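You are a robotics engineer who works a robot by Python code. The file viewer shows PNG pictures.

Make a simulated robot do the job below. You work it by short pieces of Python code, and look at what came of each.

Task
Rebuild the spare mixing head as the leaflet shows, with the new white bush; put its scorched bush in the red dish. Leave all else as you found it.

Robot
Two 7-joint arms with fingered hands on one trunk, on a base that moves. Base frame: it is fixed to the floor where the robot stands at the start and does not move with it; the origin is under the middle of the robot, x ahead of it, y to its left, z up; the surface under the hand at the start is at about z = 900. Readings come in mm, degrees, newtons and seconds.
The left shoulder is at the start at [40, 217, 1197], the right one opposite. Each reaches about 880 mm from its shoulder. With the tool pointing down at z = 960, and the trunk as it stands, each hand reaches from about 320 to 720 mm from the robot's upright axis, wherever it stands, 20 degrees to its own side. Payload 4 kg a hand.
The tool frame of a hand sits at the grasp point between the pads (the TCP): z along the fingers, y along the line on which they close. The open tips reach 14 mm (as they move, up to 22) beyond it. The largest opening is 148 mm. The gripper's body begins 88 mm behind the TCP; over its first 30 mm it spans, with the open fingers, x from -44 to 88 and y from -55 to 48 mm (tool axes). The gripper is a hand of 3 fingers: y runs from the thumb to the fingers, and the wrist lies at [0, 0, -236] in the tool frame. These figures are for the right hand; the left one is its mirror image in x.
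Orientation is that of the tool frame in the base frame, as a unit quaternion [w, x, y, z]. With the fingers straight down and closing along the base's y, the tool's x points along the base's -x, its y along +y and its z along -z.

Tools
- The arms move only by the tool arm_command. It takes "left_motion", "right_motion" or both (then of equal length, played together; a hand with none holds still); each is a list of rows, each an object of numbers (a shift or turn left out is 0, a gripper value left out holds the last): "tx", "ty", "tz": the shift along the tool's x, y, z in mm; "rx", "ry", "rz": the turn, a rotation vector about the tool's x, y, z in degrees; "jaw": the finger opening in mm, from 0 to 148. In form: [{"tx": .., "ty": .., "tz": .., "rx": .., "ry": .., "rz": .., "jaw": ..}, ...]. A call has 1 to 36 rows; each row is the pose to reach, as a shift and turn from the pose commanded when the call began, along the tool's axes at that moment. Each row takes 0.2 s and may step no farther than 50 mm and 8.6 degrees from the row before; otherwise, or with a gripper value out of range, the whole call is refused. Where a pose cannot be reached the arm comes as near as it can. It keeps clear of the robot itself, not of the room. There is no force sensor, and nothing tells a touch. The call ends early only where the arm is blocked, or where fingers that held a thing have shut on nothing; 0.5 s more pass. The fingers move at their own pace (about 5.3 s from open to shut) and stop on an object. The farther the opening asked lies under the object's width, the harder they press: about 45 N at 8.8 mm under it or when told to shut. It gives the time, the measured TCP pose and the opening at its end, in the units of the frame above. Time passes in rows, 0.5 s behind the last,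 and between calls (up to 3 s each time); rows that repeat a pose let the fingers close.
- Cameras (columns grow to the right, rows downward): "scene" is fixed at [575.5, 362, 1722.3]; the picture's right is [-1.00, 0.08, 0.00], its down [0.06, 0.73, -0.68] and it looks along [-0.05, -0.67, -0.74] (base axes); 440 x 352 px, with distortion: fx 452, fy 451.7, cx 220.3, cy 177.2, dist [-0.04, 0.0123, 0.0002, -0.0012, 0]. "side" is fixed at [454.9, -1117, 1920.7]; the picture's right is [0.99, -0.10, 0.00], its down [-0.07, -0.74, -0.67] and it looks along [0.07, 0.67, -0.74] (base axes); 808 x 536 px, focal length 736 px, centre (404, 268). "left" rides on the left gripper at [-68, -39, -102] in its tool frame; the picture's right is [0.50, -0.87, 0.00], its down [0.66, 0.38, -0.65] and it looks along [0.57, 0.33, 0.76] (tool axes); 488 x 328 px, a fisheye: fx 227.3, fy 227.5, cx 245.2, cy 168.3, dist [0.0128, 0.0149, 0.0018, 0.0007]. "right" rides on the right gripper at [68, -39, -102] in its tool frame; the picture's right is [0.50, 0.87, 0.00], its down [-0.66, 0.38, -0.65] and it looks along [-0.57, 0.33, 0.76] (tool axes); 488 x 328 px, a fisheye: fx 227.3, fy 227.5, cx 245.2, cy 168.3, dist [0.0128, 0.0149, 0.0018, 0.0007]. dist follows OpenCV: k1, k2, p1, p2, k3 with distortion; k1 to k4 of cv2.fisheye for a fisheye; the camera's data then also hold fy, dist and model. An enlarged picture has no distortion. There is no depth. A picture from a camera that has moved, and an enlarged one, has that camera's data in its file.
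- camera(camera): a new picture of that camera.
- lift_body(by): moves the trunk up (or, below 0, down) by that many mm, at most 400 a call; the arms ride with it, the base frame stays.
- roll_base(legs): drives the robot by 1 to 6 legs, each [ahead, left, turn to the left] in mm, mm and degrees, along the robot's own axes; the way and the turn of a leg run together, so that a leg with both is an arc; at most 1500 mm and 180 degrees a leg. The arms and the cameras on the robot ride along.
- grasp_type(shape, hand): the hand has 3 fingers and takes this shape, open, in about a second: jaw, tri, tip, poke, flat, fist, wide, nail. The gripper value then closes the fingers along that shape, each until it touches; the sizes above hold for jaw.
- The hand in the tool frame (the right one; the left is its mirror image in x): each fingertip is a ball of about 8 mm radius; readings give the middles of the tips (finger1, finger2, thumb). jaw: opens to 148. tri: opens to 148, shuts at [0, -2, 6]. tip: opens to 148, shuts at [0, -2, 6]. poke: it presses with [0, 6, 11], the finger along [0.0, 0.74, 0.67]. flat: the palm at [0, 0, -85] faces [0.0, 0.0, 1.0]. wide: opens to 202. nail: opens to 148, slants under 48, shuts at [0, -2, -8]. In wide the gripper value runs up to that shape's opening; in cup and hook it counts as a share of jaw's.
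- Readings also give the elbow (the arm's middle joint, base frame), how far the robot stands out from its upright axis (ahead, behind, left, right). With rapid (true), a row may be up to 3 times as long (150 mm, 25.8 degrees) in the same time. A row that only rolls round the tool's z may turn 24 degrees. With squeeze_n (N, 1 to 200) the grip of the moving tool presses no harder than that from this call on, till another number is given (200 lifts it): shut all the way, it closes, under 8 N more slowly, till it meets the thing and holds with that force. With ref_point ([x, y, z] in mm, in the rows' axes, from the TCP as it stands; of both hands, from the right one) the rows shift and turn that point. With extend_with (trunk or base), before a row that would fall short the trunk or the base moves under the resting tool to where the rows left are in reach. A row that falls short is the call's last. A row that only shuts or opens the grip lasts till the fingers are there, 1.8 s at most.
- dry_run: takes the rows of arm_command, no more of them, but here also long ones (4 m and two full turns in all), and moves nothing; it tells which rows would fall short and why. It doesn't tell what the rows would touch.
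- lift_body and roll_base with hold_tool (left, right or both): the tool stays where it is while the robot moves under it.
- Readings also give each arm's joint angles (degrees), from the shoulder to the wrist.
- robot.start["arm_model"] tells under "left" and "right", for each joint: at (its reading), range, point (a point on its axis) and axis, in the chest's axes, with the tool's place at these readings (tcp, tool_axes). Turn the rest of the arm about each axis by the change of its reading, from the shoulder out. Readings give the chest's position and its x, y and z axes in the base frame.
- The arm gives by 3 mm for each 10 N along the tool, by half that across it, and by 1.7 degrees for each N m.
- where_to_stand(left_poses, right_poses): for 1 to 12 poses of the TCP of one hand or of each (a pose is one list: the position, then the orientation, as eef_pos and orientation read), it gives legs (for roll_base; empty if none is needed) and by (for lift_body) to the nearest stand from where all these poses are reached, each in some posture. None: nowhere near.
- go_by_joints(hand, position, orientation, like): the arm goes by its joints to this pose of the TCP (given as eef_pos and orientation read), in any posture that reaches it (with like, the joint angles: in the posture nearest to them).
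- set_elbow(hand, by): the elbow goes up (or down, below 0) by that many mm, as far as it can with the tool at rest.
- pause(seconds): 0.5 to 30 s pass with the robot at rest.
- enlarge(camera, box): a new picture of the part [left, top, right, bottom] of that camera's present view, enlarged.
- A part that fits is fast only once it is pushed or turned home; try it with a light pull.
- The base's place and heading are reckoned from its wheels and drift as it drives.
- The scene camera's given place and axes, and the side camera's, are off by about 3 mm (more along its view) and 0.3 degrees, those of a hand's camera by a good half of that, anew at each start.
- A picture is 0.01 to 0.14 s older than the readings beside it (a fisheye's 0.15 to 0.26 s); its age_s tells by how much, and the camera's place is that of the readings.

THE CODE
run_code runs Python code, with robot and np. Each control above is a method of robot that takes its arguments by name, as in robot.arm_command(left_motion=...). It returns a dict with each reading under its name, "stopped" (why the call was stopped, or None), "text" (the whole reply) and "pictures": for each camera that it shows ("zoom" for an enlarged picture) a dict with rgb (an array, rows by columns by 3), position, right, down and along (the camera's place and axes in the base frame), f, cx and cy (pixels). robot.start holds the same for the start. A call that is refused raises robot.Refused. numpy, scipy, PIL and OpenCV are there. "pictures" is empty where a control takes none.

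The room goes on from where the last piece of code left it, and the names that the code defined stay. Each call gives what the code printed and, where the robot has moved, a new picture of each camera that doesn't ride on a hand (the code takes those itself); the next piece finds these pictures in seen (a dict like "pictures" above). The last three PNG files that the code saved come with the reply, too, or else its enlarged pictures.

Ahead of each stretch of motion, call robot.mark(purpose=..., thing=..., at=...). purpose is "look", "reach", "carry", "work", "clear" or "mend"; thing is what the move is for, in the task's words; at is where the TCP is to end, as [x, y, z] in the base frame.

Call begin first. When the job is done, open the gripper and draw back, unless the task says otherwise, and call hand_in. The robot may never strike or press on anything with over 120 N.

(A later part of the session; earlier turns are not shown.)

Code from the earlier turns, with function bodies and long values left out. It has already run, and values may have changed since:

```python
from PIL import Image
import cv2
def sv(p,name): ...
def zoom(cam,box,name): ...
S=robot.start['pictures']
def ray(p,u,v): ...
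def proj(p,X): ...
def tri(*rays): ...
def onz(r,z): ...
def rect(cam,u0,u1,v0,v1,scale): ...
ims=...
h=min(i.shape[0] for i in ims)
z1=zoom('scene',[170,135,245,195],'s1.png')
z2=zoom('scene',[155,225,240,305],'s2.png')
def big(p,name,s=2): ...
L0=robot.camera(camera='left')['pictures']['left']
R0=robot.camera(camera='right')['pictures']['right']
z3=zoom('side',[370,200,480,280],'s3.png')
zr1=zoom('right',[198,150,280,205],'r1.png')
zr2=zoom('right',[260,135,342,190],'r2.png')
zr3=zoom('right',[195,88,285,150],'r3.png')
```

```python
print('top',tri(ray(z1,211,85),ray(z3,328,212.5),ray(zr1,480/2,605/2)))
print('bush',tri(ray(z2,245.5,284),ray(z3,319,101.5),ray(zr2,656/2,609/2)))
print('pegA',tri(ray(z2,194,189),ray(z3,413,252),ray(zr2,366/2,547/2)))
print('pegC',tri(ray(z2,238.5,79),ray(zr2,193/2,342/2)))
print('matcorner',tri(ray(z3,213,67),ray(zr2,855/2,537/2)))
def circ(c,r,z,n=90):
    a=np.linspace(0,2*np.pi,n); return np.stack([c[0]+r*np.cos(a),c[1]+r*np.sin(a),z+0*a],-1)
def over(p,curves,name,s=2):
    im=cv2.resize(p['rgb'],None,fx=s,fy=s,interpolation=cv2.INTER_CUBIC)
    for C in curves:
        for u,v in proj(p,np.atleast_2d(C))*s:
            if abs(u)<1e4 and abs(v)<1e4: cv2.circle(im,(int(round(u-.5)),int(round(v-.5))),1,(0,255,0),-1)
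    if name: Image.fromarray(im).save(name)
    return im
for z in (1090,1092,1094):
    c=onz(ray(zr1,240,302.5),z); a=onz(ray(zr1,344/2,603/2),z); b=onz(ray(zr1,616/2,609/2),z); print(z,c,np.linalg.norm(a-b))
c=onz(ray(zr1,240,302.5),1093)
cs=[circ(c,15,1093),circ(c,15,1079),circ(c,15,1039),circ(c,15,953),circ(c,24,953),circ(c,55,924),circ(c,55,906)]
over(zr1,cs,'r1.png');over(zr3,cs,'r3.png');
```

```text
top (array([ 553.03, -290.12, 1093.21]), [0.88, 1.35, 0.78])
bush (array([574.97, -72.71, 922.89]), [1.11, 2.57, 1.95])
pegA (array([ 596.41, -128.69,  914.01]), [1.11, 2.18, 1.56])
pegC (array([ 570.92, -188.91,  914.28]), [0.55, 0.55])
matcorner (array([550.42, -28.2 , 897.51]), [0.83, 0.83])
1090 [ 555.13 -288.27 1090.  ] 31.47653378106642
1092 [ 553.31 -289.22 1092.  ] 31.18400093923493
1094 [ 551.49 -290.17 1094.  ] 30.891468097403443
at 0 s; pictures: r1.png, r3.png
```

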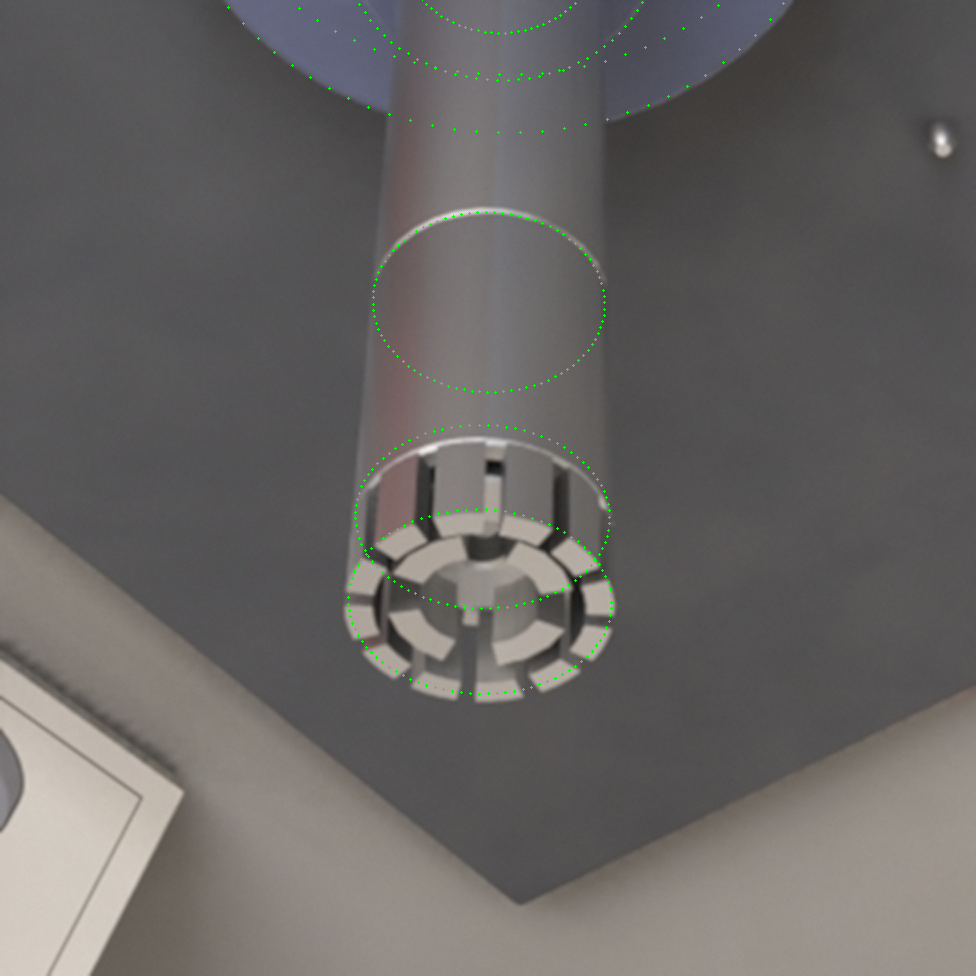

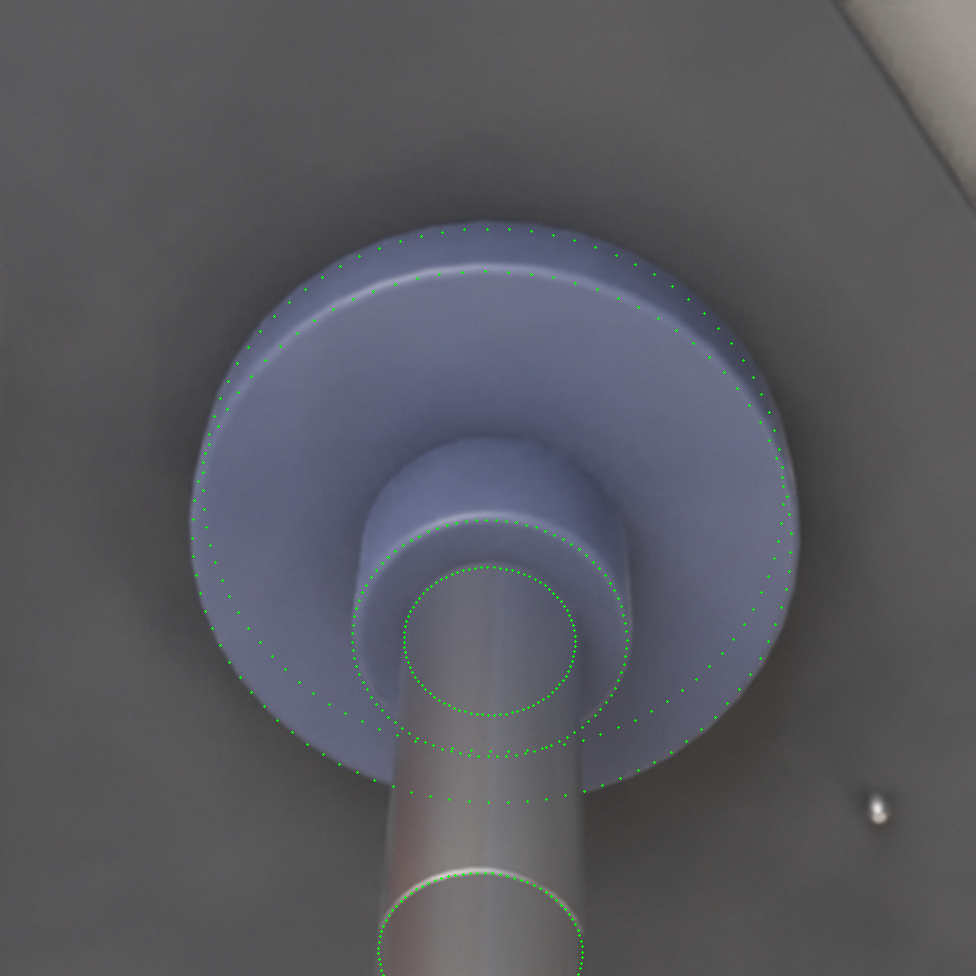

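```python
from scipy.spatial.transform import Rotation as Rot
def q2R(q): return Rot.from_quat([q[1],q[2],q[3],q[0]]).as_matrix()
RD=q2R([0,0,1,0])
def Ryaw(a): return Rot.from_euler('z',a,degrees=True).as_matrix()@RD
cmd={'p':np.array(robot.start['right_eef_pos'],float),'yaw':0.0}
log=[]
def rows_for(poses):
    R0_=Ryaw(cmd['yaw']); rows=[]
    for p,yaw,jaw in poses:
        t=R0_.T@(np.array(p,float)-cmd['p'])
        r={'tx':float(t[0]),'ty':float(t[1]),'tz':float(t[2]),'rz':float(-(yaw-cmd['yaw']))}
        if jaw is not None: r['jaw']=float(jaw)
        rows.append(r)
    return rows
def show(r):
    R=q2R(r['right_orientation']); e=Rot.from_matrix(R@Ryaw(cmd['yaw']).T).as_rotvec(degrees=True)
    print('t',r['t'],'stopped',r['stopped'],'| cmd',cmd['p'],round(cmd['yaw'],1),'| pos',r['right_eef_pos'],'rot err',e,'| w',r['right_grip_width'],'tips',r['right_fingertips'],'| j',r['right_joint angles'],'chest',r['chest position'])
def play(poses,**kw):
    global last
    r=robot.arm_command(right_motion=rows_for(poses),**kw)
    cmd['p']=np.array(poses[-1][0],float); cmd['yaw']=float(poses[-1][1]); last=r
    log.append((cmd['p'].copy(),cmd['yaw'],{k:v for k,v in r.items() if k!='pictures'}))
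    show(r)
    if r['stopped'] or 'short' in r['text']: print(r['text'])
    return r
def path(wps,n,yaw=None,jaw=None,rad=25):
    """smooth path through waypoints with rounded corners, eased, n rows"""
    P=[cmd['p']]+[np.array(w,float) for w in wps]; pts=[P[0]]
    for i in range(1,len(P)-1):
        a,b,c=P[i-1],P[i],P[i+1]; la,lc=np.linalg.norm(a-b),np.linalg.norm(c-b)
        p0=b+(a-b)/la*min(rad,la/2); p2=b+(c-b)/lc*min(rad,lc/2)
        pts+=[(1-t)**2*p0+2*t*(1-t)*b+t*t*p2 for t in np.linspace(0,1,12)]
    pts.append(P[-1]); pts=np.array(pts)
    s=np.r_[0,np.cumsum(np.linalg.norm(np.diff(pts,axis=0),axis=1)+1e-9)]
    y0=cmd['yaw']; y1=y0 if yaw is None else yaw; out=[]
    for k in range(1,n+1):
        u=(1-np.cos(np.pi*k/n))/2
        out.append((np.array([np.interp(u*s[-1],s,pts[:,i]) for i in range(3)]),y0+(y1-y0)*u,jaw))
    return out
AX=np.array([552.5,-289.7])
for tgt in ([*AX,1075],[*AX,1160],[656,-223,945],[596,-129,920],[571,-189,925],[575,-73,922]):
    print(tgt,robot.dry_run(right_motion=rows_for([(tgt,0,None)]))['text'][:300])
robot.mark(purpose='reach',thing='outer sleeve (stator) of the spare mixing head',at=[*AX,1075])
r=play(path([[*AX,1150],[*AX,1122]],14,jaw=52))
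H=robot.camera(camera='right')['pictures']['right']; big(H,'h1.png')
za=zoom('right',[184,85,304,205],'r1.png'); over(za,[circ(AX,15.5,1092.7),circ(AX,15.5,1038.5)],'r1.png');
```

```text
[np.float64(552.5), np.float64(-289.7), 1075] every row is in reach
right fingertips at the last pose, as now bent (base frame): [[480.0, -247.0, 1071.0], [622.0, -247.0, 1072.0], [551.0, -370.0, 1071.0]]
[np.float64(552.5), np.float64(-289.7), 1160] every row is in reach
right fingertips at the last pose, as now bent (base frame): [[480.0, -247.0, 1156.0], [622.0, -247.0, 1157.0], [551.0, -370.0, 1156.0]]
[656, -223, 945] right hand would fall short: row 1 (row 1: joint 1, 2 at its end (1 is at the shoulder); short by 118.0 mm and 0.0 degrees; another posture of the arm reaches the last pose; with extend_with the robot looks for a place from which the rows are in reach)
right fingertips at the last pose, as now bent 
[596, -129, 920] right hand would fall short: row 1 (row 1: joint 1, 2 at its end (1 is at the shoulder); short by 138.0 mm and 0.0 degrees; another posture of the arm reaches the last pose; with extend_with the robot looks for a place from which the rows are in reach)
right fingertips at the last pose, as now bent 
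[571, -189, 925] right hand would fall short: row 1 (row 1: joint 1, 2 at its end (1 is at the shoulder); short by 75.0 mm and 0.0 degrees; another posture of the arm reaches the last pose; with extend_with the robot looks for a place from which the rows are in reach)
right fingertips at the last pose, as now bent (
[575, -73, 922] right hand would fall short: row 1 (row 1: joint 1, 2 at its end (1 is at the shoulder); short by 168.0 mm and 0.0 degrees; another posture of the arm reaches the last pose; with extend_with the robot looks for a place from which the rows are in reach)
right fingertips at the last pose, as now bent 
t 4.0 stopped None | cmd [ 552.5 -289.7 1122. ] 0.0 | pos [550.4, -288.9, 1124.1] rot err [0.11 0.11 0.  ] | w 51.5 tips [[29.2, 17.4, 5.4], [-29.9, 16.9, 5.9], [0.0, -33.3, 5.8]] | j [-49.4, 145.5, 47.3, 79.5, -84.6, 98.0, 89.9] chest [4.5, -1.3, 1195.8]
at 4 s; pictures: scene, side, h1.png, r1.png
```

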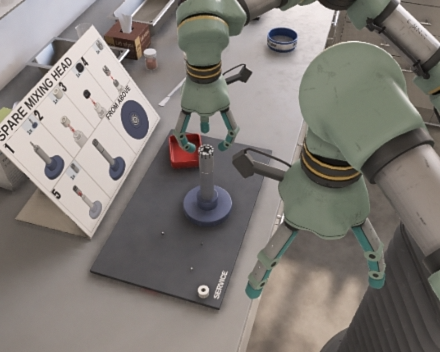

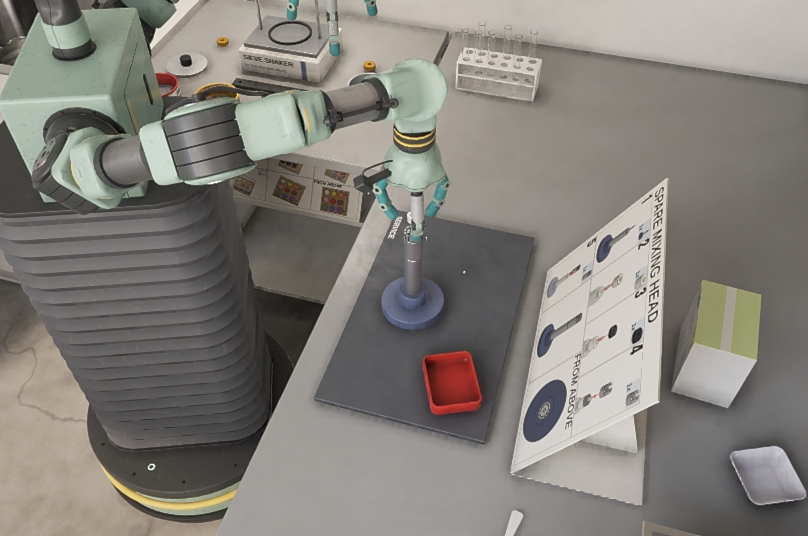

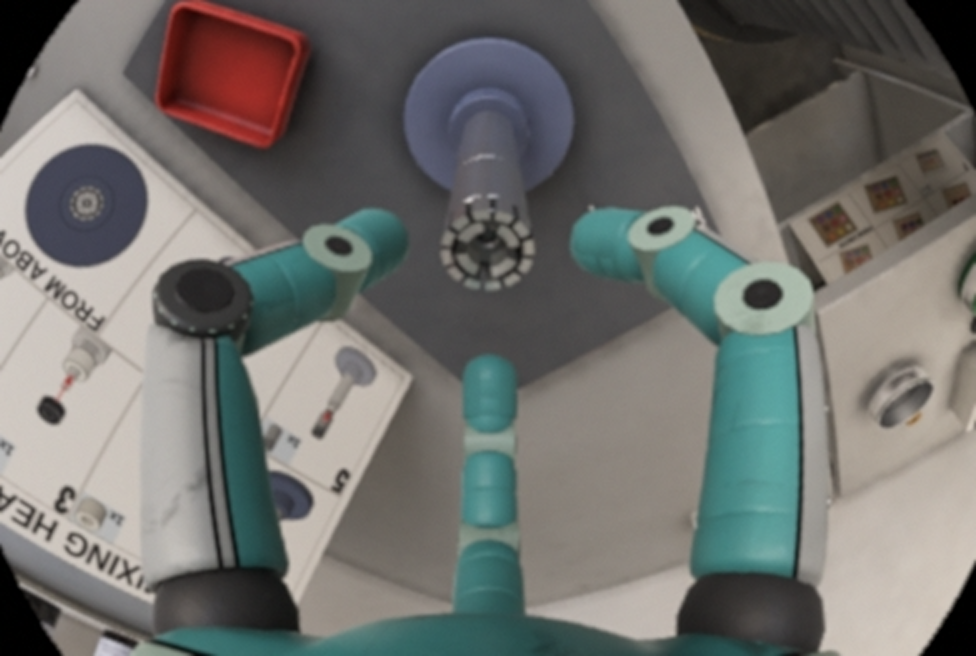

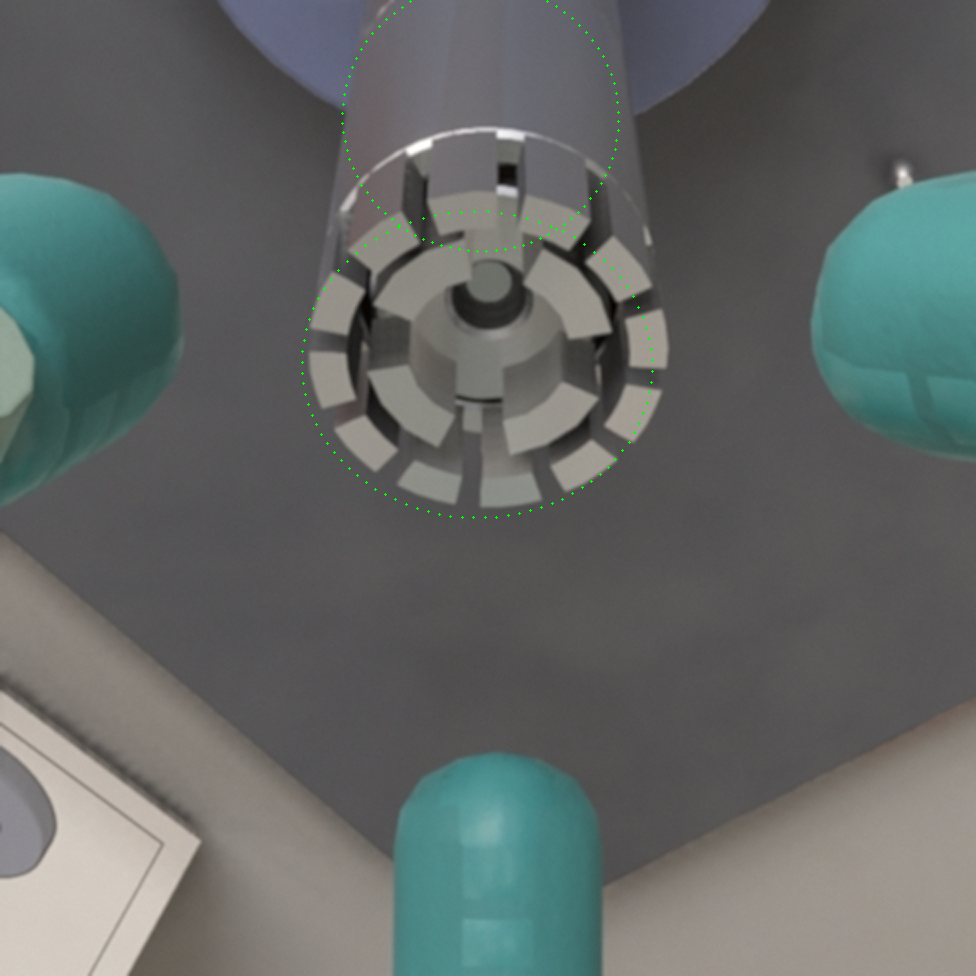

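```python
AM=robot.start['arm_model']['right']
def fk(q,AM=AM):
    T=np.eye(4); pts=[]
    for i in range(7):
        ax=np.array(AM['axis'][i]);ax=ax/np.linalg.norm(ax);pt=np.array(AM['point'][i])
        pts.append(T[:3,:3]@pt+T[:3,3])
        R=Rot.from_rotvec(ax*np.radians(q[i]-AM['at'][i])).as_matrix()
        M=np.eye(4);M[:3,:3]=R;M[:3,3]=pt-R@pt;T=T@M
    return T[:3,:3]@np.array(AM['tcp'])+T[:3,3],T[:3,:3]@np.array(AM['tool_axes']).T,np.array(pts)
CH=np.array(last['chest position']);CA=np.array(last['chest axes']).T
p,R,pts=fk(last['right_joint angles']);print(CH+CA@p,CA@R,CH+CA@pts[3],last['right_elbow'])
from scipy.optimize import least_squares
rng=np.array(AM['range'])
def ik(P,yaw,q0,ez,dz=0):
    def f(q):
        p,R,pts=fk(q)
        return np.r_[CH+[0,0,dz]+CA@p-P,5*Rot.from_matrix(CA@R@Ryaw(yaw).T).as_rotvec(degrees=True),0.02*((CH+CA@pts[3])[2]+dz-ez)]
    s=least_squares(f,q0); return s.x,np.abs(s.fun[:6]).max(),CH+[0,0,dz]+CA@fk(s.x)[2][3]
q=np.array(last['right_joint angles'])
for ez in range(1440,1050,-40):
    q,e,el=ik(np.array([*AX,1122]),0,q,ez); print(ez,q.round(),round(e,2),el.round())
print(robot.dry_run(right_motion=[{'tx':0}])['text'])
Q=[0,0,1,0]
print(robot.where_to_stand(right_poses=[[552,-290,1160]+Q,[656,-223,945]+Q,[596,-129,920]+Q,[575,-73,920]+Q,[600,-450,930]+Q])['text'])
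```

```text
[ 544.59 -287.99 1126.94] [[-1. -0.  0.]
 [-0.  1.  0.]
 [-0.  0. -1.]] [ 291.21 -405.19 1385.07] [290.6, -405.4, 1383.8]
1440 [-41. 160.  17.  77. -50.  80.  79.] 0.0 [ 289. -331. 1440.]
1400 [-47. 150.  38.  77. -75.  92.  88.] 0.0 [ 294. -386. 1400.]
1360 [-55. 144.  57.  77. -94. 105.  89.] 0.0 [ 302. -414. 1360.]
1320 [ -64.  140.   74.   77. -111.  118.   86.] 0.0 [ 313. -428. 1320.]
1280 [ -74.  139.   93.   77. -130.  133.   79.] 0.0 [ 325. -432. 1280.]
1240 [ -84.  141.  111.   77. -156.  154.   64.] 0.0 [ 338. -425. 1240.]
1200 [ -88.  143.  119.   77. -186.  180.   39.] 0.01 [ 345. -418. 1221.]
1160 [ -88.  143.  119.   77. -186.  180.   39.] 0.02 [ 345. -418. 1221.]
1120 [ -88.  143.  119.   77. -186.  180.   39.] 0.04 [ 345. -418. 1221.]
1080 [ -88.  143.  119.   77. -186.  180.   39.] 0.05 [ 345. -418. 1221.]
every row is in reach
right fingertips at the last pose, as now bent (base frame): [[522.0, -271.0, 1118.0], [580.0, -271.0, 1119.0], [551.0, -322.0, 1118.0]]
legs: [[150.0, 0.0, 0.0]]
by: 0.0
at 4 s; pictures: scene, side
```

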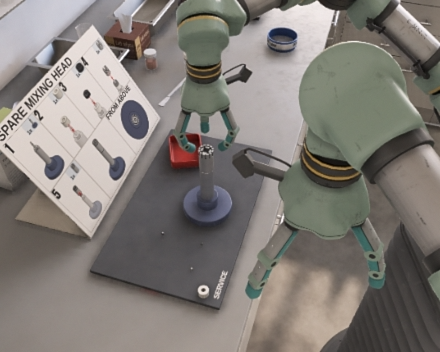

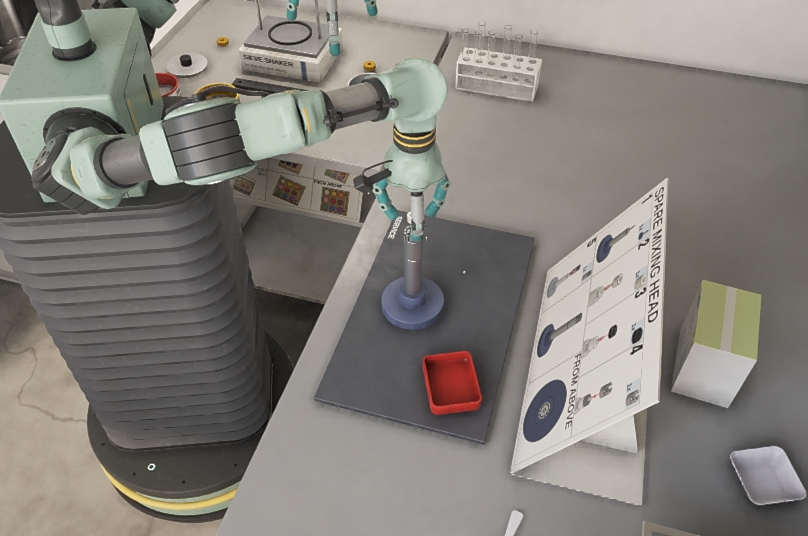

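```python
dishc=[tri(ray(H,*(np.array(a)/2)),ray(S['side'],*b)) for a,b in [((175,2),(432,408)),((306,37),(423,355)),((270,145),(470,351)),((158,107),(482,402))]]
print(dishc)
TG={'hi':[*AX,1150],'ax':[*AX,1060],'B':[656,-223,945],'Bhi':[656,-223,1000],'A':[596,-129,920],'C':[571,-189,925],'bush':[575,-73,920],'dish':[595,-450,930],'mid':[571,-189,1120]}
def best(P,yaw,q0,d=np.zeros(3)):
    def f(q):
        p,R,pts=fk(q); m=np.minimum(q-rng[:,0],rng[:,1]-q)
        return np.r_[CH+d+CA@p-P,5*Rot.from_matrix(CA@R@Ryaw(yaw).T).as_rotvec(degrees=True),0.3*np.exp(-np.clip(m,-30,99)/15)]
    s=least_squares(f,q0); q=s.x
    return q,np.abs(s.fun[:6]).max(),np.minimum(q-rng[:,0],rng[:,1]-q).min(),CH+d+CA@fk(q)[2][3]
qa=np.array(last['right_joint angles']); qb=np.array([110,40,-100,79,-110,118,86.])
for nm,q0,dz in (('A',qa,0),('A',qa,-150),('A',qa,-220),('B',qb,0),('B',qb,80)):
    print(nm,dz)
    for k,P in TG.items():
        q,e,m,el=best(np.array(P,float),0,q0,np.array([0,0,dz])); print('  ',k,q.round(),round(e,1),'margin',round(m),el.round())
```

```text
[(array([ 556.87, -519.98,  936.85]), [2.12, 2.12]), (array([ 551.6 , -420.61,  937.25]), [5.38, 5.38]), (array([ 630.79, -419.42,  934.35]), [4.46, 4.46]), (array([ 635.12, -516.41,  934.29]), [2.91, 2.91])]
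A 0
   hi [ -56.  143.   63.   74. -100.  113.   85.] 0.0 margin 4 [ 303. -413. 1359.]
   ax [-58. 143.  52.  82. -90.  93.  96.] 0.0 margin 4 [ 309. -419. 1341.]
   B [-80. 163.  53.  46. -84.  88.  86.] 0.0 margin -16 [ 394. -298. 1242.]
   Bhi [-77. 162.  60.  45. -93.  98.  82.] 0.0 margin -15 [ 390. -303. 1263.]
   A [-79. 163.  58.  70. -91.  80. 113.] 0.0 margin -16 [ 393. -296. 1251.]
   C [-73. 156.  50.  80. -87.  73. 114.] 0.0 margin -9 [ 373. -346. 1280.]
   bush [-81. 167.  64.  73. -97.  83. 121.] 0.0 margin -20 [ 399. -272. 1242.]
   dish [-70. 146.  23.  53. -58.  73.  65.] 0.0 margin -4 [ 341. -410. 1275.]
   mid [ -63.  153.   71.   73. -102.  111.   96.] 0.0 margin -6 [ 347. -356. 1339.]
A -150
   hi [ -50.  155.   72.   44. -129.  153.   45.] 0.0 margin -8 [ 311. -345. 1257.]
   ax [ -55.  146.   71.   66. -111.  129.   73.] 0.0 margin 1 [ 306. -398. 1221.]
   B [ -74.  164.   74.   36. -112.  119.   69.] 0.0 margin -17 [ 387. -287. 1140.]
   Bhi [ -72.  171.   85.   19. -131.  134.   51.] 0.2 margin -24 [ 389. -242. 1156.]
   A [ -71.  162.   73.   66. -103.  107.  101.] 0.0 margin -15 [ 379. -305. 1154.]
   C [-65. 153.  66.  77. -97. 101. 102.] 0.0 margin -6 [ 350. -360. 1178.]
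   bush [ -73.  166.   78.   70. -107.  109.  108.] 0.0 margin -19 [ 386. -279. 1149.]
   dish [-61. 143.  41.  47. -85. 102.  57.] 0.0 margin 4 [ 317. -420. 1172.]
   mid [ -58.  163.   84.   47. -131.  150.   60.] 0.0 margin -16 [ 344. -298. 1235.]
A -220
   hi [-46. 174.   0.  13. -94. 179.  -6.] 7.5 margin -27 [ 320. -257. 1209.]
   ax [ -52.  152.   74.   51. -126.  148.   52.] 0.0 margin -5 [ 310. -362. 1176.]
   B [ -71.  174.   86.   12. -136.  137.   45.] 1.9 margin -27 [ 388. -223. 1092.]
   Bhi [ -65.  175.   68.   11. -120.  139.   42.] 13.1 margin -28 [ 377. -221. 1120.]
   A [ -68.  163.   81.   59. -113.  122.   90.] 0.0 margin -16 [ 375. -292. 1105.]
   C [ -63.  154.   74.   70. -105.  117.   93.] 0.0 margin -7 [ 347. -352. 1125.]
   bush [ -69.  168.   84.   63. -113.  122.   98.] 0.0 margin -21 [ 380. -266. 1105.]
   dish [ -61.  146.   53.   36. -102.  121.   44.] 0.0 margin 1 [ 325. -403. 1112.]
   mid [-50. 182.   9.  11. -84. 167.  17.] 4.0 margin -35 [ 337. -201. 1190.]
B 0
   hi [ 118.   38. -105.   74. -112.  123.   82.] 0.0 margin 41 [ 312. -421. 1333.]
   ax [ 107.   42. -101.   82. -115.  113.   92.] 0.0 margin 46 [ 318. -441. 1276.]
   B [  92.   20.  -99.   46. -115.  103.   83.] 0.0 margin 43 [ 393. -315. 1201.]
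   Bhi [  97.   20. -100.   45. -115.  109.   80.] 0.0 margin 43 [ 391. -313. 1234.]
   A [  90.   20.  -99.   70. -116.   98.  109.] 0.0 margin 43 [ 392. -316. 1194.]
   C [  92.   31. -100.   80. -117.   98.  109.] 0.0 margin 47 [ 369. -378. 1200.]
   bush [  90.   16.  -99.   73. -117.   98.  117.] 0.0 margin 39 [ 399. -287. 1194.]
   dish [  90.   45.  -99.   53. -116.  101.   66.] 0.0 margin 48 [ 317. -456. 1194.]
   mid [ 112.   28. -101.   73. -110.  117.   95.] 0.0 margin 46 [ 353. -361. 1320.]
B 80
   hi [ 108.   42. -101.   82. -115.  114.   91.] 0.0 margin 46 [ 318. -439. 1362.]
   ax [  98.   44. -100.   85. -117.  104.   98.] 0.0 margin 47 [ 322. -447. 1310.]
   B [  84.   18.  -98.   41. -115.   94.   85.] 0.0 margin 39 [ 393. -303. 1233.]
   Bhi [  89.   20.  -99.   45. -115.  100.   84.] 0.0 margin 43 [ 393. -313. 1266.]
   A [  83.   19. -100.   65. -118.   90.  111.] 0.0 margin 42 [ 391. -306. 1225.]
   C [  83.   29. -101.   77. -119.   89.  112.] 0.0 margin 45 [ 370. -369. 1233.]
   bush [  83.   14. -100.   69. -119.   91.  119.] 0.0 margin 37 [ 397. -277. 1224.]
   dish [  81.   43.  -96.   48. -114.   91.   68.] 0.0 margin 46 [ 323. -444. 1229.]
   mid [ 103.   30.  -99.   79. -114.  110.  102.] 0.0 margin 48 [ 362. -375. 1349.]
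at 4 s; pictures: none, as the robot has not moved
```

```python
for st in ([*AX,1190],[480,-340,1190],[420,-400,1190]):
    q1,e,m,el=best(np.array(st,float),0,qa)
    q2,e2,m2,el2=best(np.array([*AX,1180.]),0,qb)
    print(st,q1.round(),m,q2.round())
    a=np.array(st,float);b=np.array([*AX,1180.])
    for u in np.linspace(0,1,9):
        p,R,pts=fk(q1+(q2-q1)*u); P=CH+CA@p; t=np.clip((P-a)@(b-a)/((b-a)@(b-a)),0,1)
        print('   ',P.round(),(CA@R)[:,2].round(2),'elbow',(CH+CA@pts[3]).round(),'off',round(np.linalg.norm(P-a-t*(b-a))))
```

```text
[np.float64(552.5), np.float64(-289.7), 1190] [ -55.  145.   68.   69. -107.  124.   77.] 2.211221242303992 [ 122.   37. -107.   70. -111.  126.   78.]
    [ 552. -290. 1190.] [ 0.  0. -1.] elbow [ 305. -404. 1367.] off 0
    [ 489. -468. 1256.] [ 0.11 -0.06 -0.99] elbow [ 198. -477. 1401.] off 201
    [ 393. -593. 1240.] [ 0.17  0.02 -0.98] elbow [ 101. -534. 1369.] off 346
    [ 338. -638. 1155.] [ 0.21  0.22 -0.95] elbow [  52. -570. 1292.] off 410
    [ 354. -605. 1060.] [ 0.19  0.43 -0.88] elbow [  67. -582. 1207.] off 391
    [ 420. -517. 1013.] [ 0.09  0.57 -0.81] elbow [ 136. -568. 1158.] off 311
    [ 489. -412. 1028.] [-0.04  0.55 -0.83] elbow [ 225. -532. 1169.] off 205
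    [ 534. -328. 1088.] [-0.1   0.35 -0.93] elbow [ 293. -477. 1242.] off 101
    [ 552. -290. 1180.] [ 0. -0. -1.] elbow [ 309. -411. 1352.] off 0
[480, -340, 1190] [ -44.  133.   59.   87. -102.  120.   82.] 14.412502697114718 [ 122.   37. -107.   70. -111.  126.   78.]
    [ 480. -340. 1190.] [ 0. -0. -1.] elbow [ 236. -468. 1377.] off 0
    [ 428. -473. 1213.] [ 0.08  0.03 -1.  ] elbow [ 142. -521. 1373.] off 145
    [ 372. -554. 1177.] [ 0.14  0.17 -0.98] elbow [  74. -560. 1320.] off 241
    [ 354. -571. 1105.] [ 0.17  0.36 -0.92] elbow [  56. -580. 1244.] off 276
    [ 384. -528. 1042.] [ 0.13  0.53 -0.84] elbow [  90. -579. 1177.] off 258
    [ 441. -450. 1018.] [ 0.03  0.6  -0.8 ] elbow [ 162. -559. 1149.] off 208
    [ 495. -368. 1039.] [-0.08  0.54 -0.84] elbow [ 242. -521. 1174.] off 153
    [ 532. -309. 1094.] [-0.1   0.33 -0.94] elbow [ 299. -470. 1249.] off 89
    [ 552. -290. 1180.] [ 0. -0. -1.] elbow [ 309. -411. 1352.] off 0
[420, -400, 1190] [ -32.  122.   50.   96. -104.  123.   77.] 24.671917816310255 [ 122.   37. -107.   70. -111.  126.   78.]
    [ 420. -400. 1190.] [ 0. -0. -1.] elbow [ 171. -513. 1368.] off 0
    [ 379. -489. 1181.] [ 0.06  0.11 -0.99] elbow [  99. -550. 1336.] off 99
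    [ 352. -532. 1135.] [ 0.11  0.27 -0.96] elbow [  61. -574. 1274.] off 159
    [ 360. -525. 1075.] [ 0.12  0.44 -0.89] elbow [  68. -582. 1206.] off 180
    [ 399. -477. 1033.] [ 0.07  0.57 -0.82] elbow [ 116. -573. 1158.] off 176
    [ 451. -408. 1025.] [-0.03  0.6  -0.8 ] elbow [ 187. -549. 1147.] off 166
    [ 497. -341. 1049.] [-0.11  0.51 -0.85] elbow [ 257. -511. 1182.] off 135
    [ 531. -298. 1100.] [-0.11  0.3  -0.95] elbow [ 303. -464. 1256.] off 81
    [ 552. -290. 1180.] [ 0. -0. -1.] elbow [ 309. -411. 1352.] off 0
at 4 s; pictures: none, as the robot has not moved
```

```python
robot.mark(purpose='reach',thing='spare mixing head, in the arm posture that also reaches the pegs and the new white bush',at=[*AX,1175])
r=play(path([[548,-294,1160],[440,-410,1200]],8,jaw=52))
try:
    r=robot.go_by_joints(hand='right',position=[float(AX[0]),float(AX[1]),1175.],orientation=[0,0,1,0],like=[122,37,-107,70,-111,126,78])
    cmd['p']=np.array([*AX,1175.]); last=r; show(r); print(r['text'])
except robot.Refused as e: print('refused',e)
```

```text
t 6.1 stopped None | cmd [ 440. -410. 1200.] 0.0 | pos [439.3, -408.0, 1200.1] rot err [0.11 0.   0.  ] | w 51.3 tips [[29.2, 17.4, 5.4], [-29.9, 16.9, 5.9], [0.0, -33.3, 5.8]] | j [-25.3, 129.5, 35.2, 90.5, -91.9, 113.2, 74.8] chest [4.9, -0.0, 1196.7]
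t 12.7 stopped None | cmd [ 552.5 -289.7 1175. ] 0.0 | pos [552.0, -290.5, 1175.6] rot err [0.   0.11 0.  ] | w 51.3 tips [[29.2, 17.4, 5.4], [-29.9, 16.9, 5.9], [0.0, -33.3, 5.8]] | j [121.6, 37.5, -106.3, 72.8, -111.7, 125.5, 79.5] chest [4.5, -1.1, 1197.1]
t: 12.7
left_eef_pos: [447.4, 71.9, 1262.0]
left_orientation: [-0.001, -0.001, 1.0, 0.001]
left_grip_width: 148.0
left_shape: jaw
left_fingertips: [[-70.9, 41.2, 5.9], [71.5, 40.8, 6.3], [-0.2, -82.4, 5.8]]
left_joint angles: [128.1, 19.3, -91.7, 83.6, -102.8, 131.2, -69.6]
left_elbow: [320.8, 311.5, 1413.1]
right_eef_pos: [552.0, -290.5, 1175.6]
right_orientation: [-0.001, 0.0, 1.0, 0.0]
right_grip_width: 51.3
right_shape: jaw
right_fingertips: [[29.2, 17.4, 5.4], [-29.9, 16.9, 5.9], [0.0, -33.3, 5.8]]
right_joint angles: [121.6, 37.5, -106.3, 72.8, -111.7, 125.5, 79.5]
right_elbow: [305.2, -415.4, 1351.4]
trunk travel left (down, up): [-368.0, 138.0]
robot x, y, heading: [-3.0, 3.9, -0.1]
stands out: [619.0, 276.0, 373.0, 493.0]
chest position: [4.5, -1.1, 1197.1]
chest axes: [[1.0, 0.0, -0.0047], [0.0, 1.0, 0.0009], [0.0047, -0.0009, 1.0]]
at 13 s; pictures: scene, side
```

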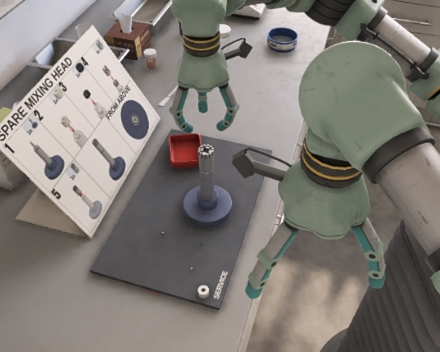

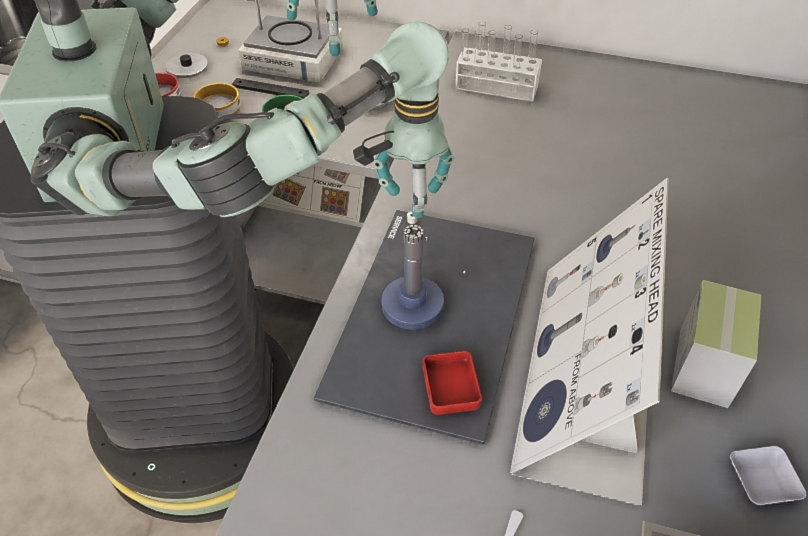

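```python
for k,tgt in TG.items():
    print(k,robot.dry_run(right_motion=rows_for([(tgt,0,None)]))['text'][:250].replace('\n',' '))
np.set_printoptions(precision=4,suppress=True)
H2=robot.camera(camera='right')['pictures']['right']
for p,rr in ((R0,robot.start),(H,log[0][2]),(H2,last)):
    R=q2R(rr['right_orientation']); print(R.T@(p['position']-rr['right_eef_pos']),RD.T@p['right'],RD.T@p['down'],RD.T@p['along'])
np.set_printoptions(precision=2,suppress=True)
zb=zoom('right',[204,45,286,127],'r1.png'); over(zb,[circ(AX,15.5,1092.7),circ(AX,15.5,1038.5)],'r1.png');
zs0=zoom('side',[365,160,475,240],'s1.png'); zc0=zoom('scene',[165,100,245,165],'s2.png')
def tipsW(r): return np.array(r['right_eef_pos'])+np.array(r['right_fingertips'])@q2R(r['right_orientation']).T
def ball(p,c,r=8,n=30):
    d=c-p['position'];d/=np.linalg.norm(d);a=np.cross(d,[0,0,1]);a/=np.linalg.norm(a);b=np.cross(d,a);t=np.linspace(0,2*np.pi,n)
    return c+r*(np.outer(np.cos(t),a)+np.outer(np.sin(t),b))
over(zs0,[ball(zs0,c) for c in tipsW(last)]+[circ(AX,15.5,1092.7)],'s1.png',1.5);
over(zc0,[ball(zc0,c) for c in tipsW(last)]+[circ(AX,15.5,1092.7)],'s2.png',2.5);
```

```text
hi every row is in reach right fingertips at the last pose, as now bent (base frame): [[523.0, -273.0, 1144.0], [582.0, -273.0, 1144.0], [552.0, -324.0, 1144.0]]
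ax every row is in reach right fingertips at the last pose, as now bent (base frame): [[524.0, -273.0, 1054.0], [582.0, -273.0, 1054.0], [553.0, -324.0, 1054.0]]
B every row is in reach right fingertips at the last pose, as now bent (base frame): [[627.0, -206.0, 939.0], [685.0, -206.0, 939.0], [656.0, -257.0, 939.0]]
Bhi every row is in reach right fingertips at the last pose, as now bent (base frame): [[627.0, -206.0, 994.0], [685.0, -206.0, 994.0], [656.0, -257.0, 994.0]]
A every row is in reach right fingertips at the last pose, as now bent (base frame): [[567.0, -112.0, 914.0], [625.0, -112.0, 914.0], [596.0, -163.0, 914.0]]
C every row is in reach right fingertips at the last pose, as now bent (base frame): [[542.0, -172.0, 919.0], [600.0, -172.0, 919.0], [571.0, -223.0, 919.0]]
bush every row is in reach right fingertips at the last pose, as now bent (base frame): [[546.0, -56.0, 914.0], [604.0, -56.0, 914.0], [575.0, -107.0, 914.0]]
dish every row is in reach right fingertips at the last pose, as now bent (base frame): [[566.0, -433.0, 924.0], [624.0, -433.0, 924.0], [595.0, -484.0, 924.0]]
mid every row is in reach right fingertips at the last pose, as now bent (base frame): [[542.0, -172.0, 1114.0], [600.0, -172.0, 1114.0], [571.0, -223.0, 1114.0]]
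[  67.7  -39.  -103.7] [ 0.4992  0.8665 -0.0022] [-0.6561  0.3763 -0.6541] [-0.5659  0.328   0.7564]
[  67.8047  -39.0953 -102.343 ] [ 0.5008  0.8656 -0.002 ] [-0.6555  0.3777 -0.654 ] [-0.5653  0.3288  0.7565]
[  66.1037  -39.5    -101.768 ] [ 0.5006  0.8656 -0.0014] [-0.6557  0.3782 -0.6535] [-0.5651  0.328   0.7569]
at 13 s; pictures: scene, side, r1.png, s1.png, s2.png
```

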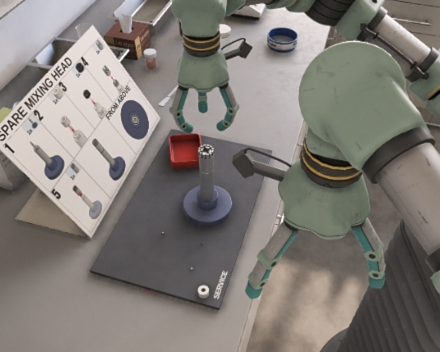

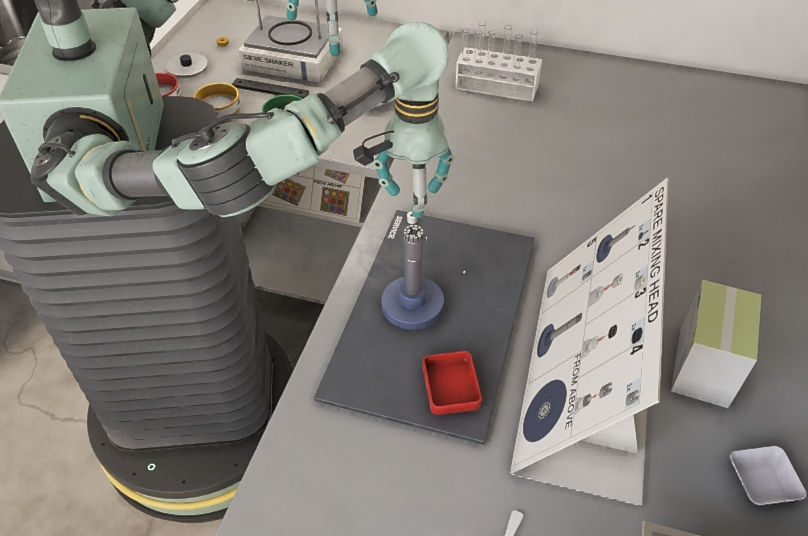

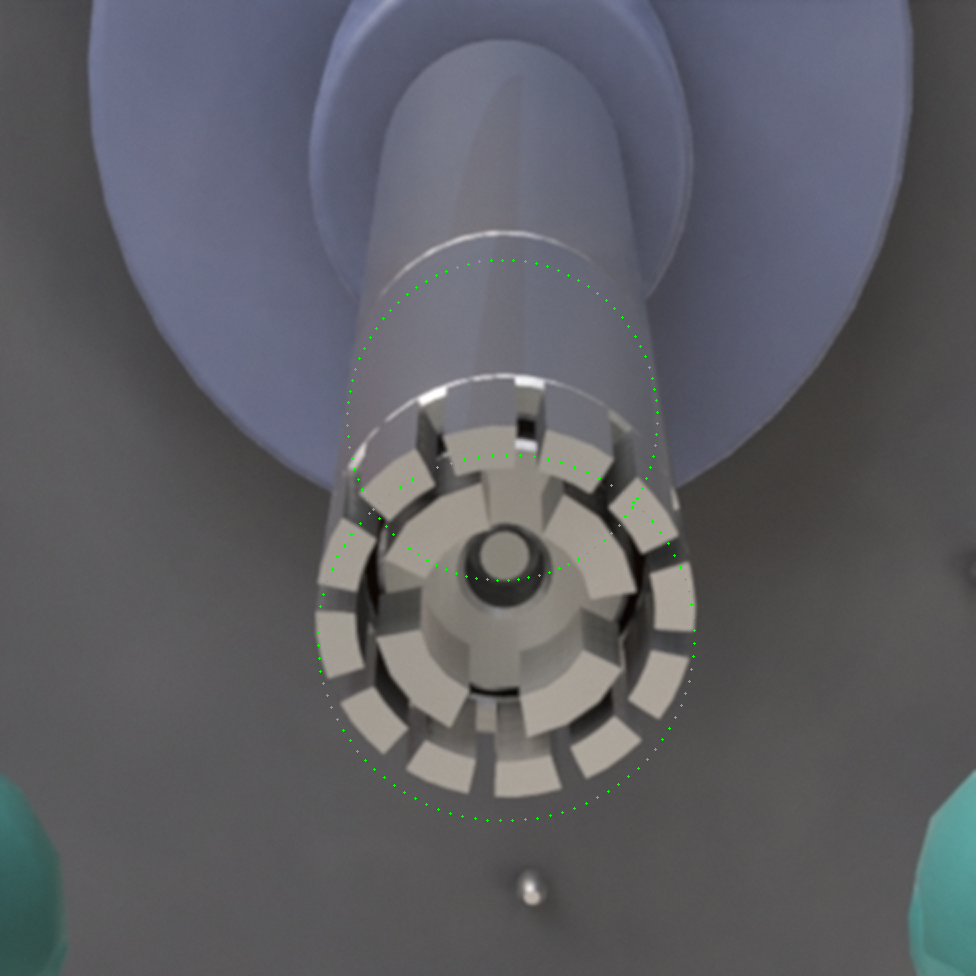

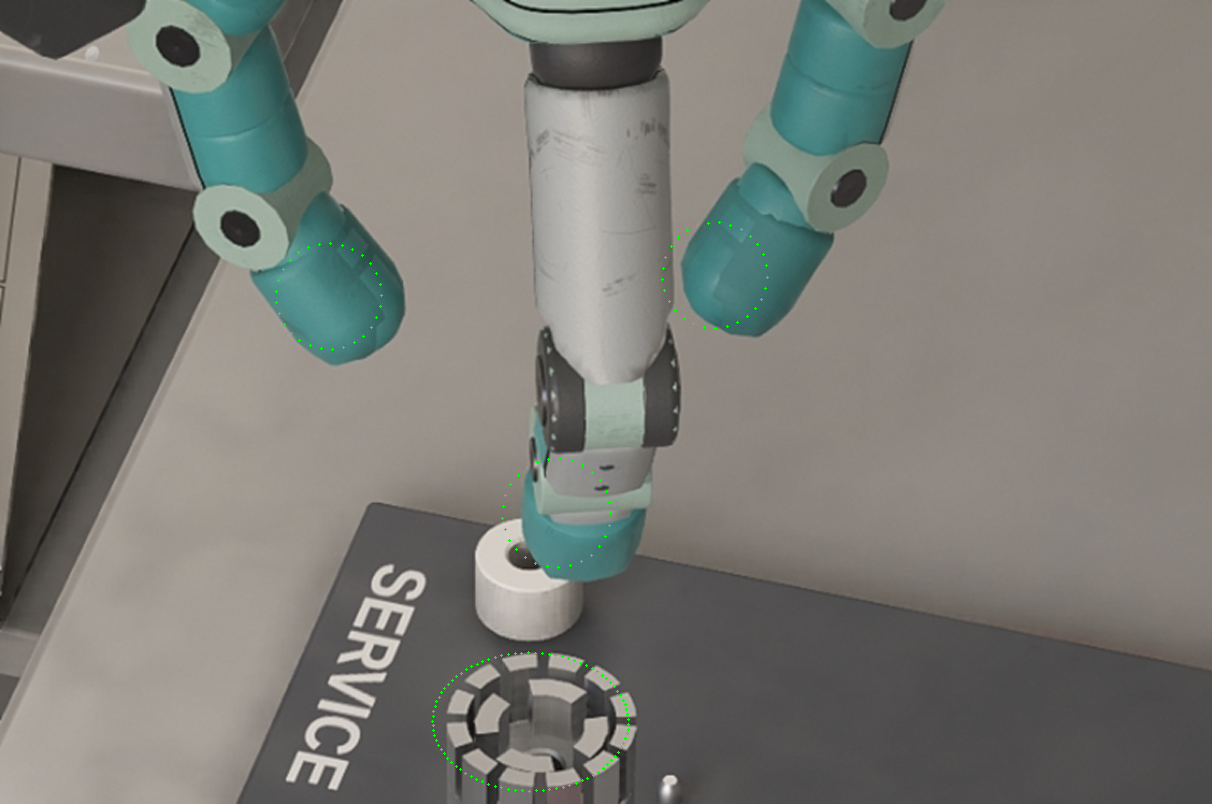

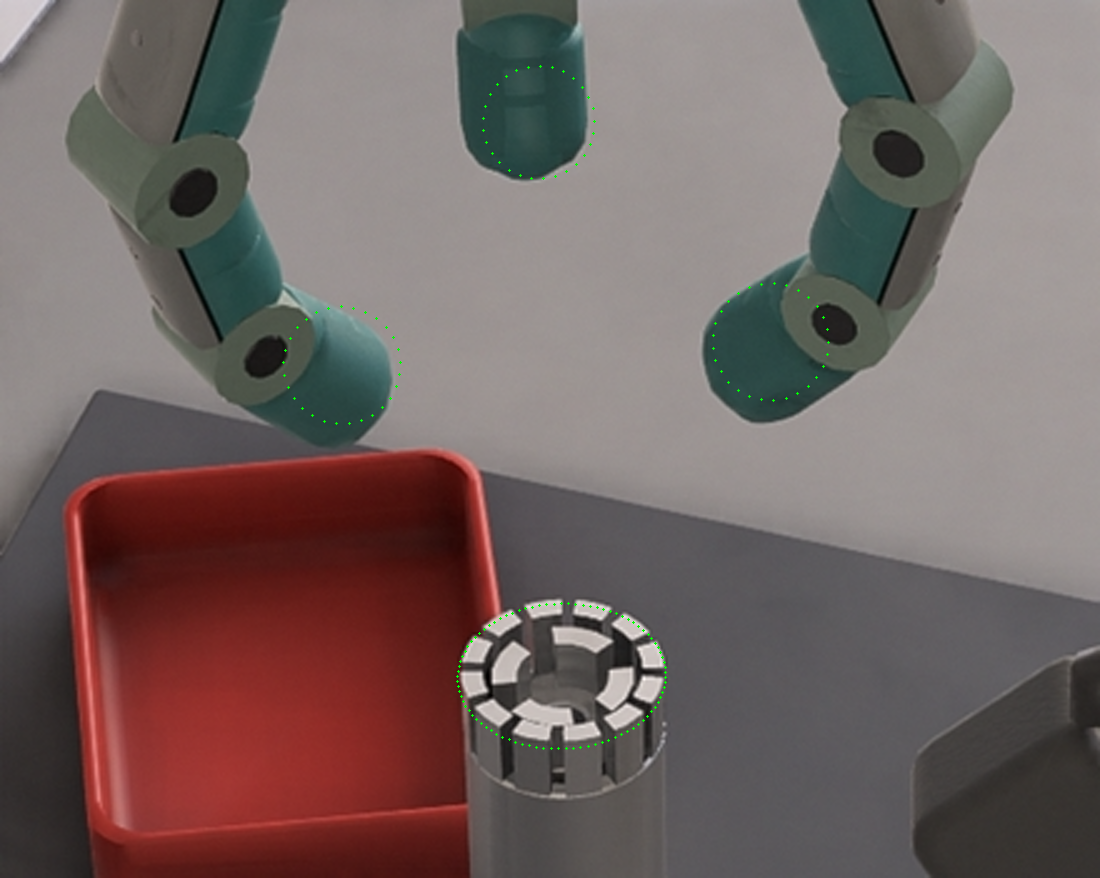

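```python
AX=np.array([551.0,-290.3])
CT=np.array([67.5,-39,-102.4]); CR=np.array([[0.5,0.866,0.0],[-0.6552,0.3783,-0.6539],[-0.5663,0.327,0.7566]])
def hz(box,name=None,s=2):
    """hand zoom, with camera pose from the commanded tool pose"""
    p=dict(robot.enlarge(camera='right',box=[int(b) for b in box])['pictures']['zoom']); R=Ryaw(cmd['yaw'])
    p['position']=cmd['p']+R@CT; p['right'],p['down'],p['along']=R@CR[0],R@CR[1],R@CR[2]; p['tcp']=cmd['p'].copy(); p['yaw']=cmd['yaw']
    if name: big(p,name,s)
    return p
def hzat(X,half,name=None,s=2):
    p=dict(H); R=Ryaw(cmd['yaw']); p['position']=cmd['p']+R@CT; p['right'],p['down'],p['along']=R@CR[0],R@CR[1],R@CR[2]
    u,v=proj(p,X); return hz([max(0,u-half),max(0,v-half),min(488,u+half),min(328,v+half)],name,s)
def fz(cam,X,name=None,k=6,s=1):
    u,v=proj(S[cam],X); h,w=S[cam]['rgb'].shape[:2]
    p=robot.enlarge(camera=cam,box=[int(u-w/k/2),int(v-h/k/2),int(u+w/k/2),int(v+h/k/2)])['pictures']['zoom']
    if name: big(p,name,s)
    return p
def gcen(r):
    T=np.array(r['right_fingertips']); A=np.c_[2*T[:,:2],np.ones(3)]; s=np.linalg.solve(A,(T[:,:2]**2).sum(1))
    print('grip centre (tool)',s[:2],'dia',round(2*(np.sqrt(s[2]+s[0]**2+s[1]**2)-8),2),'z',T[:,2].mean().round(2)); return s[:2]
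P1175=hzat([*AX,1092],41)
robot.mark(purpose='reach',thing='outer sleeve (stator) of the spare mixing head',at=[*AX,1077])
r=play(path([[*AX,1077]],7,jaw=42)); gcen(r)
Pa=hzat([*AX,1075],55,'r1.png')
r=play([([*AX,1077],0,0)],squeeze_n=20); gcen(r)
Pb=hzat([*AX,1075],55,'r2.png')
Sb=fz('side',[*AX,1040],'s1.png')
```

```text
t 14.4 stopped None | cmd [ 551.  -290.3 1077. ] 0.0 | pos [549.2, -290.4, 1076.8] rot err [0.   0.11 0.  ] | w 42.1 tips [[25.3, 14.5, 5.8], [-25.3, 13.6, 6.0], [0.1, -28.9, 5.6]] | j [110.4, 42.8, -102.2, 83.5, -113.4, 114.5, 91.6] chest [4.6, -1.2, 1197.1]
grip centre (tool) [0.25 0.03] dia 41.86 z 5.8
t 15.8 stopped None | cmd [ 551.  -290.3 1077. ] 0.0 | pos [549.2, -290.6, 1076.3] rot err [0.   0.11 0.  ] | w 25.0 tips [[15.9, 9.9, 4.8], [-18.2, 11.2, 5.2], [-0.8, -18.7, 6.3]] | j [110.4, 42.8, -102.2, 83.5, -113.4, 114.4, 91.7] chest [4.5, -1.3, 1197.1]
grip centre (tool) [-1.52  0.89] dia 23.22 z 5.43
at 16 s; pictures: scene, side, r1.png, r2.png, s1.png
```

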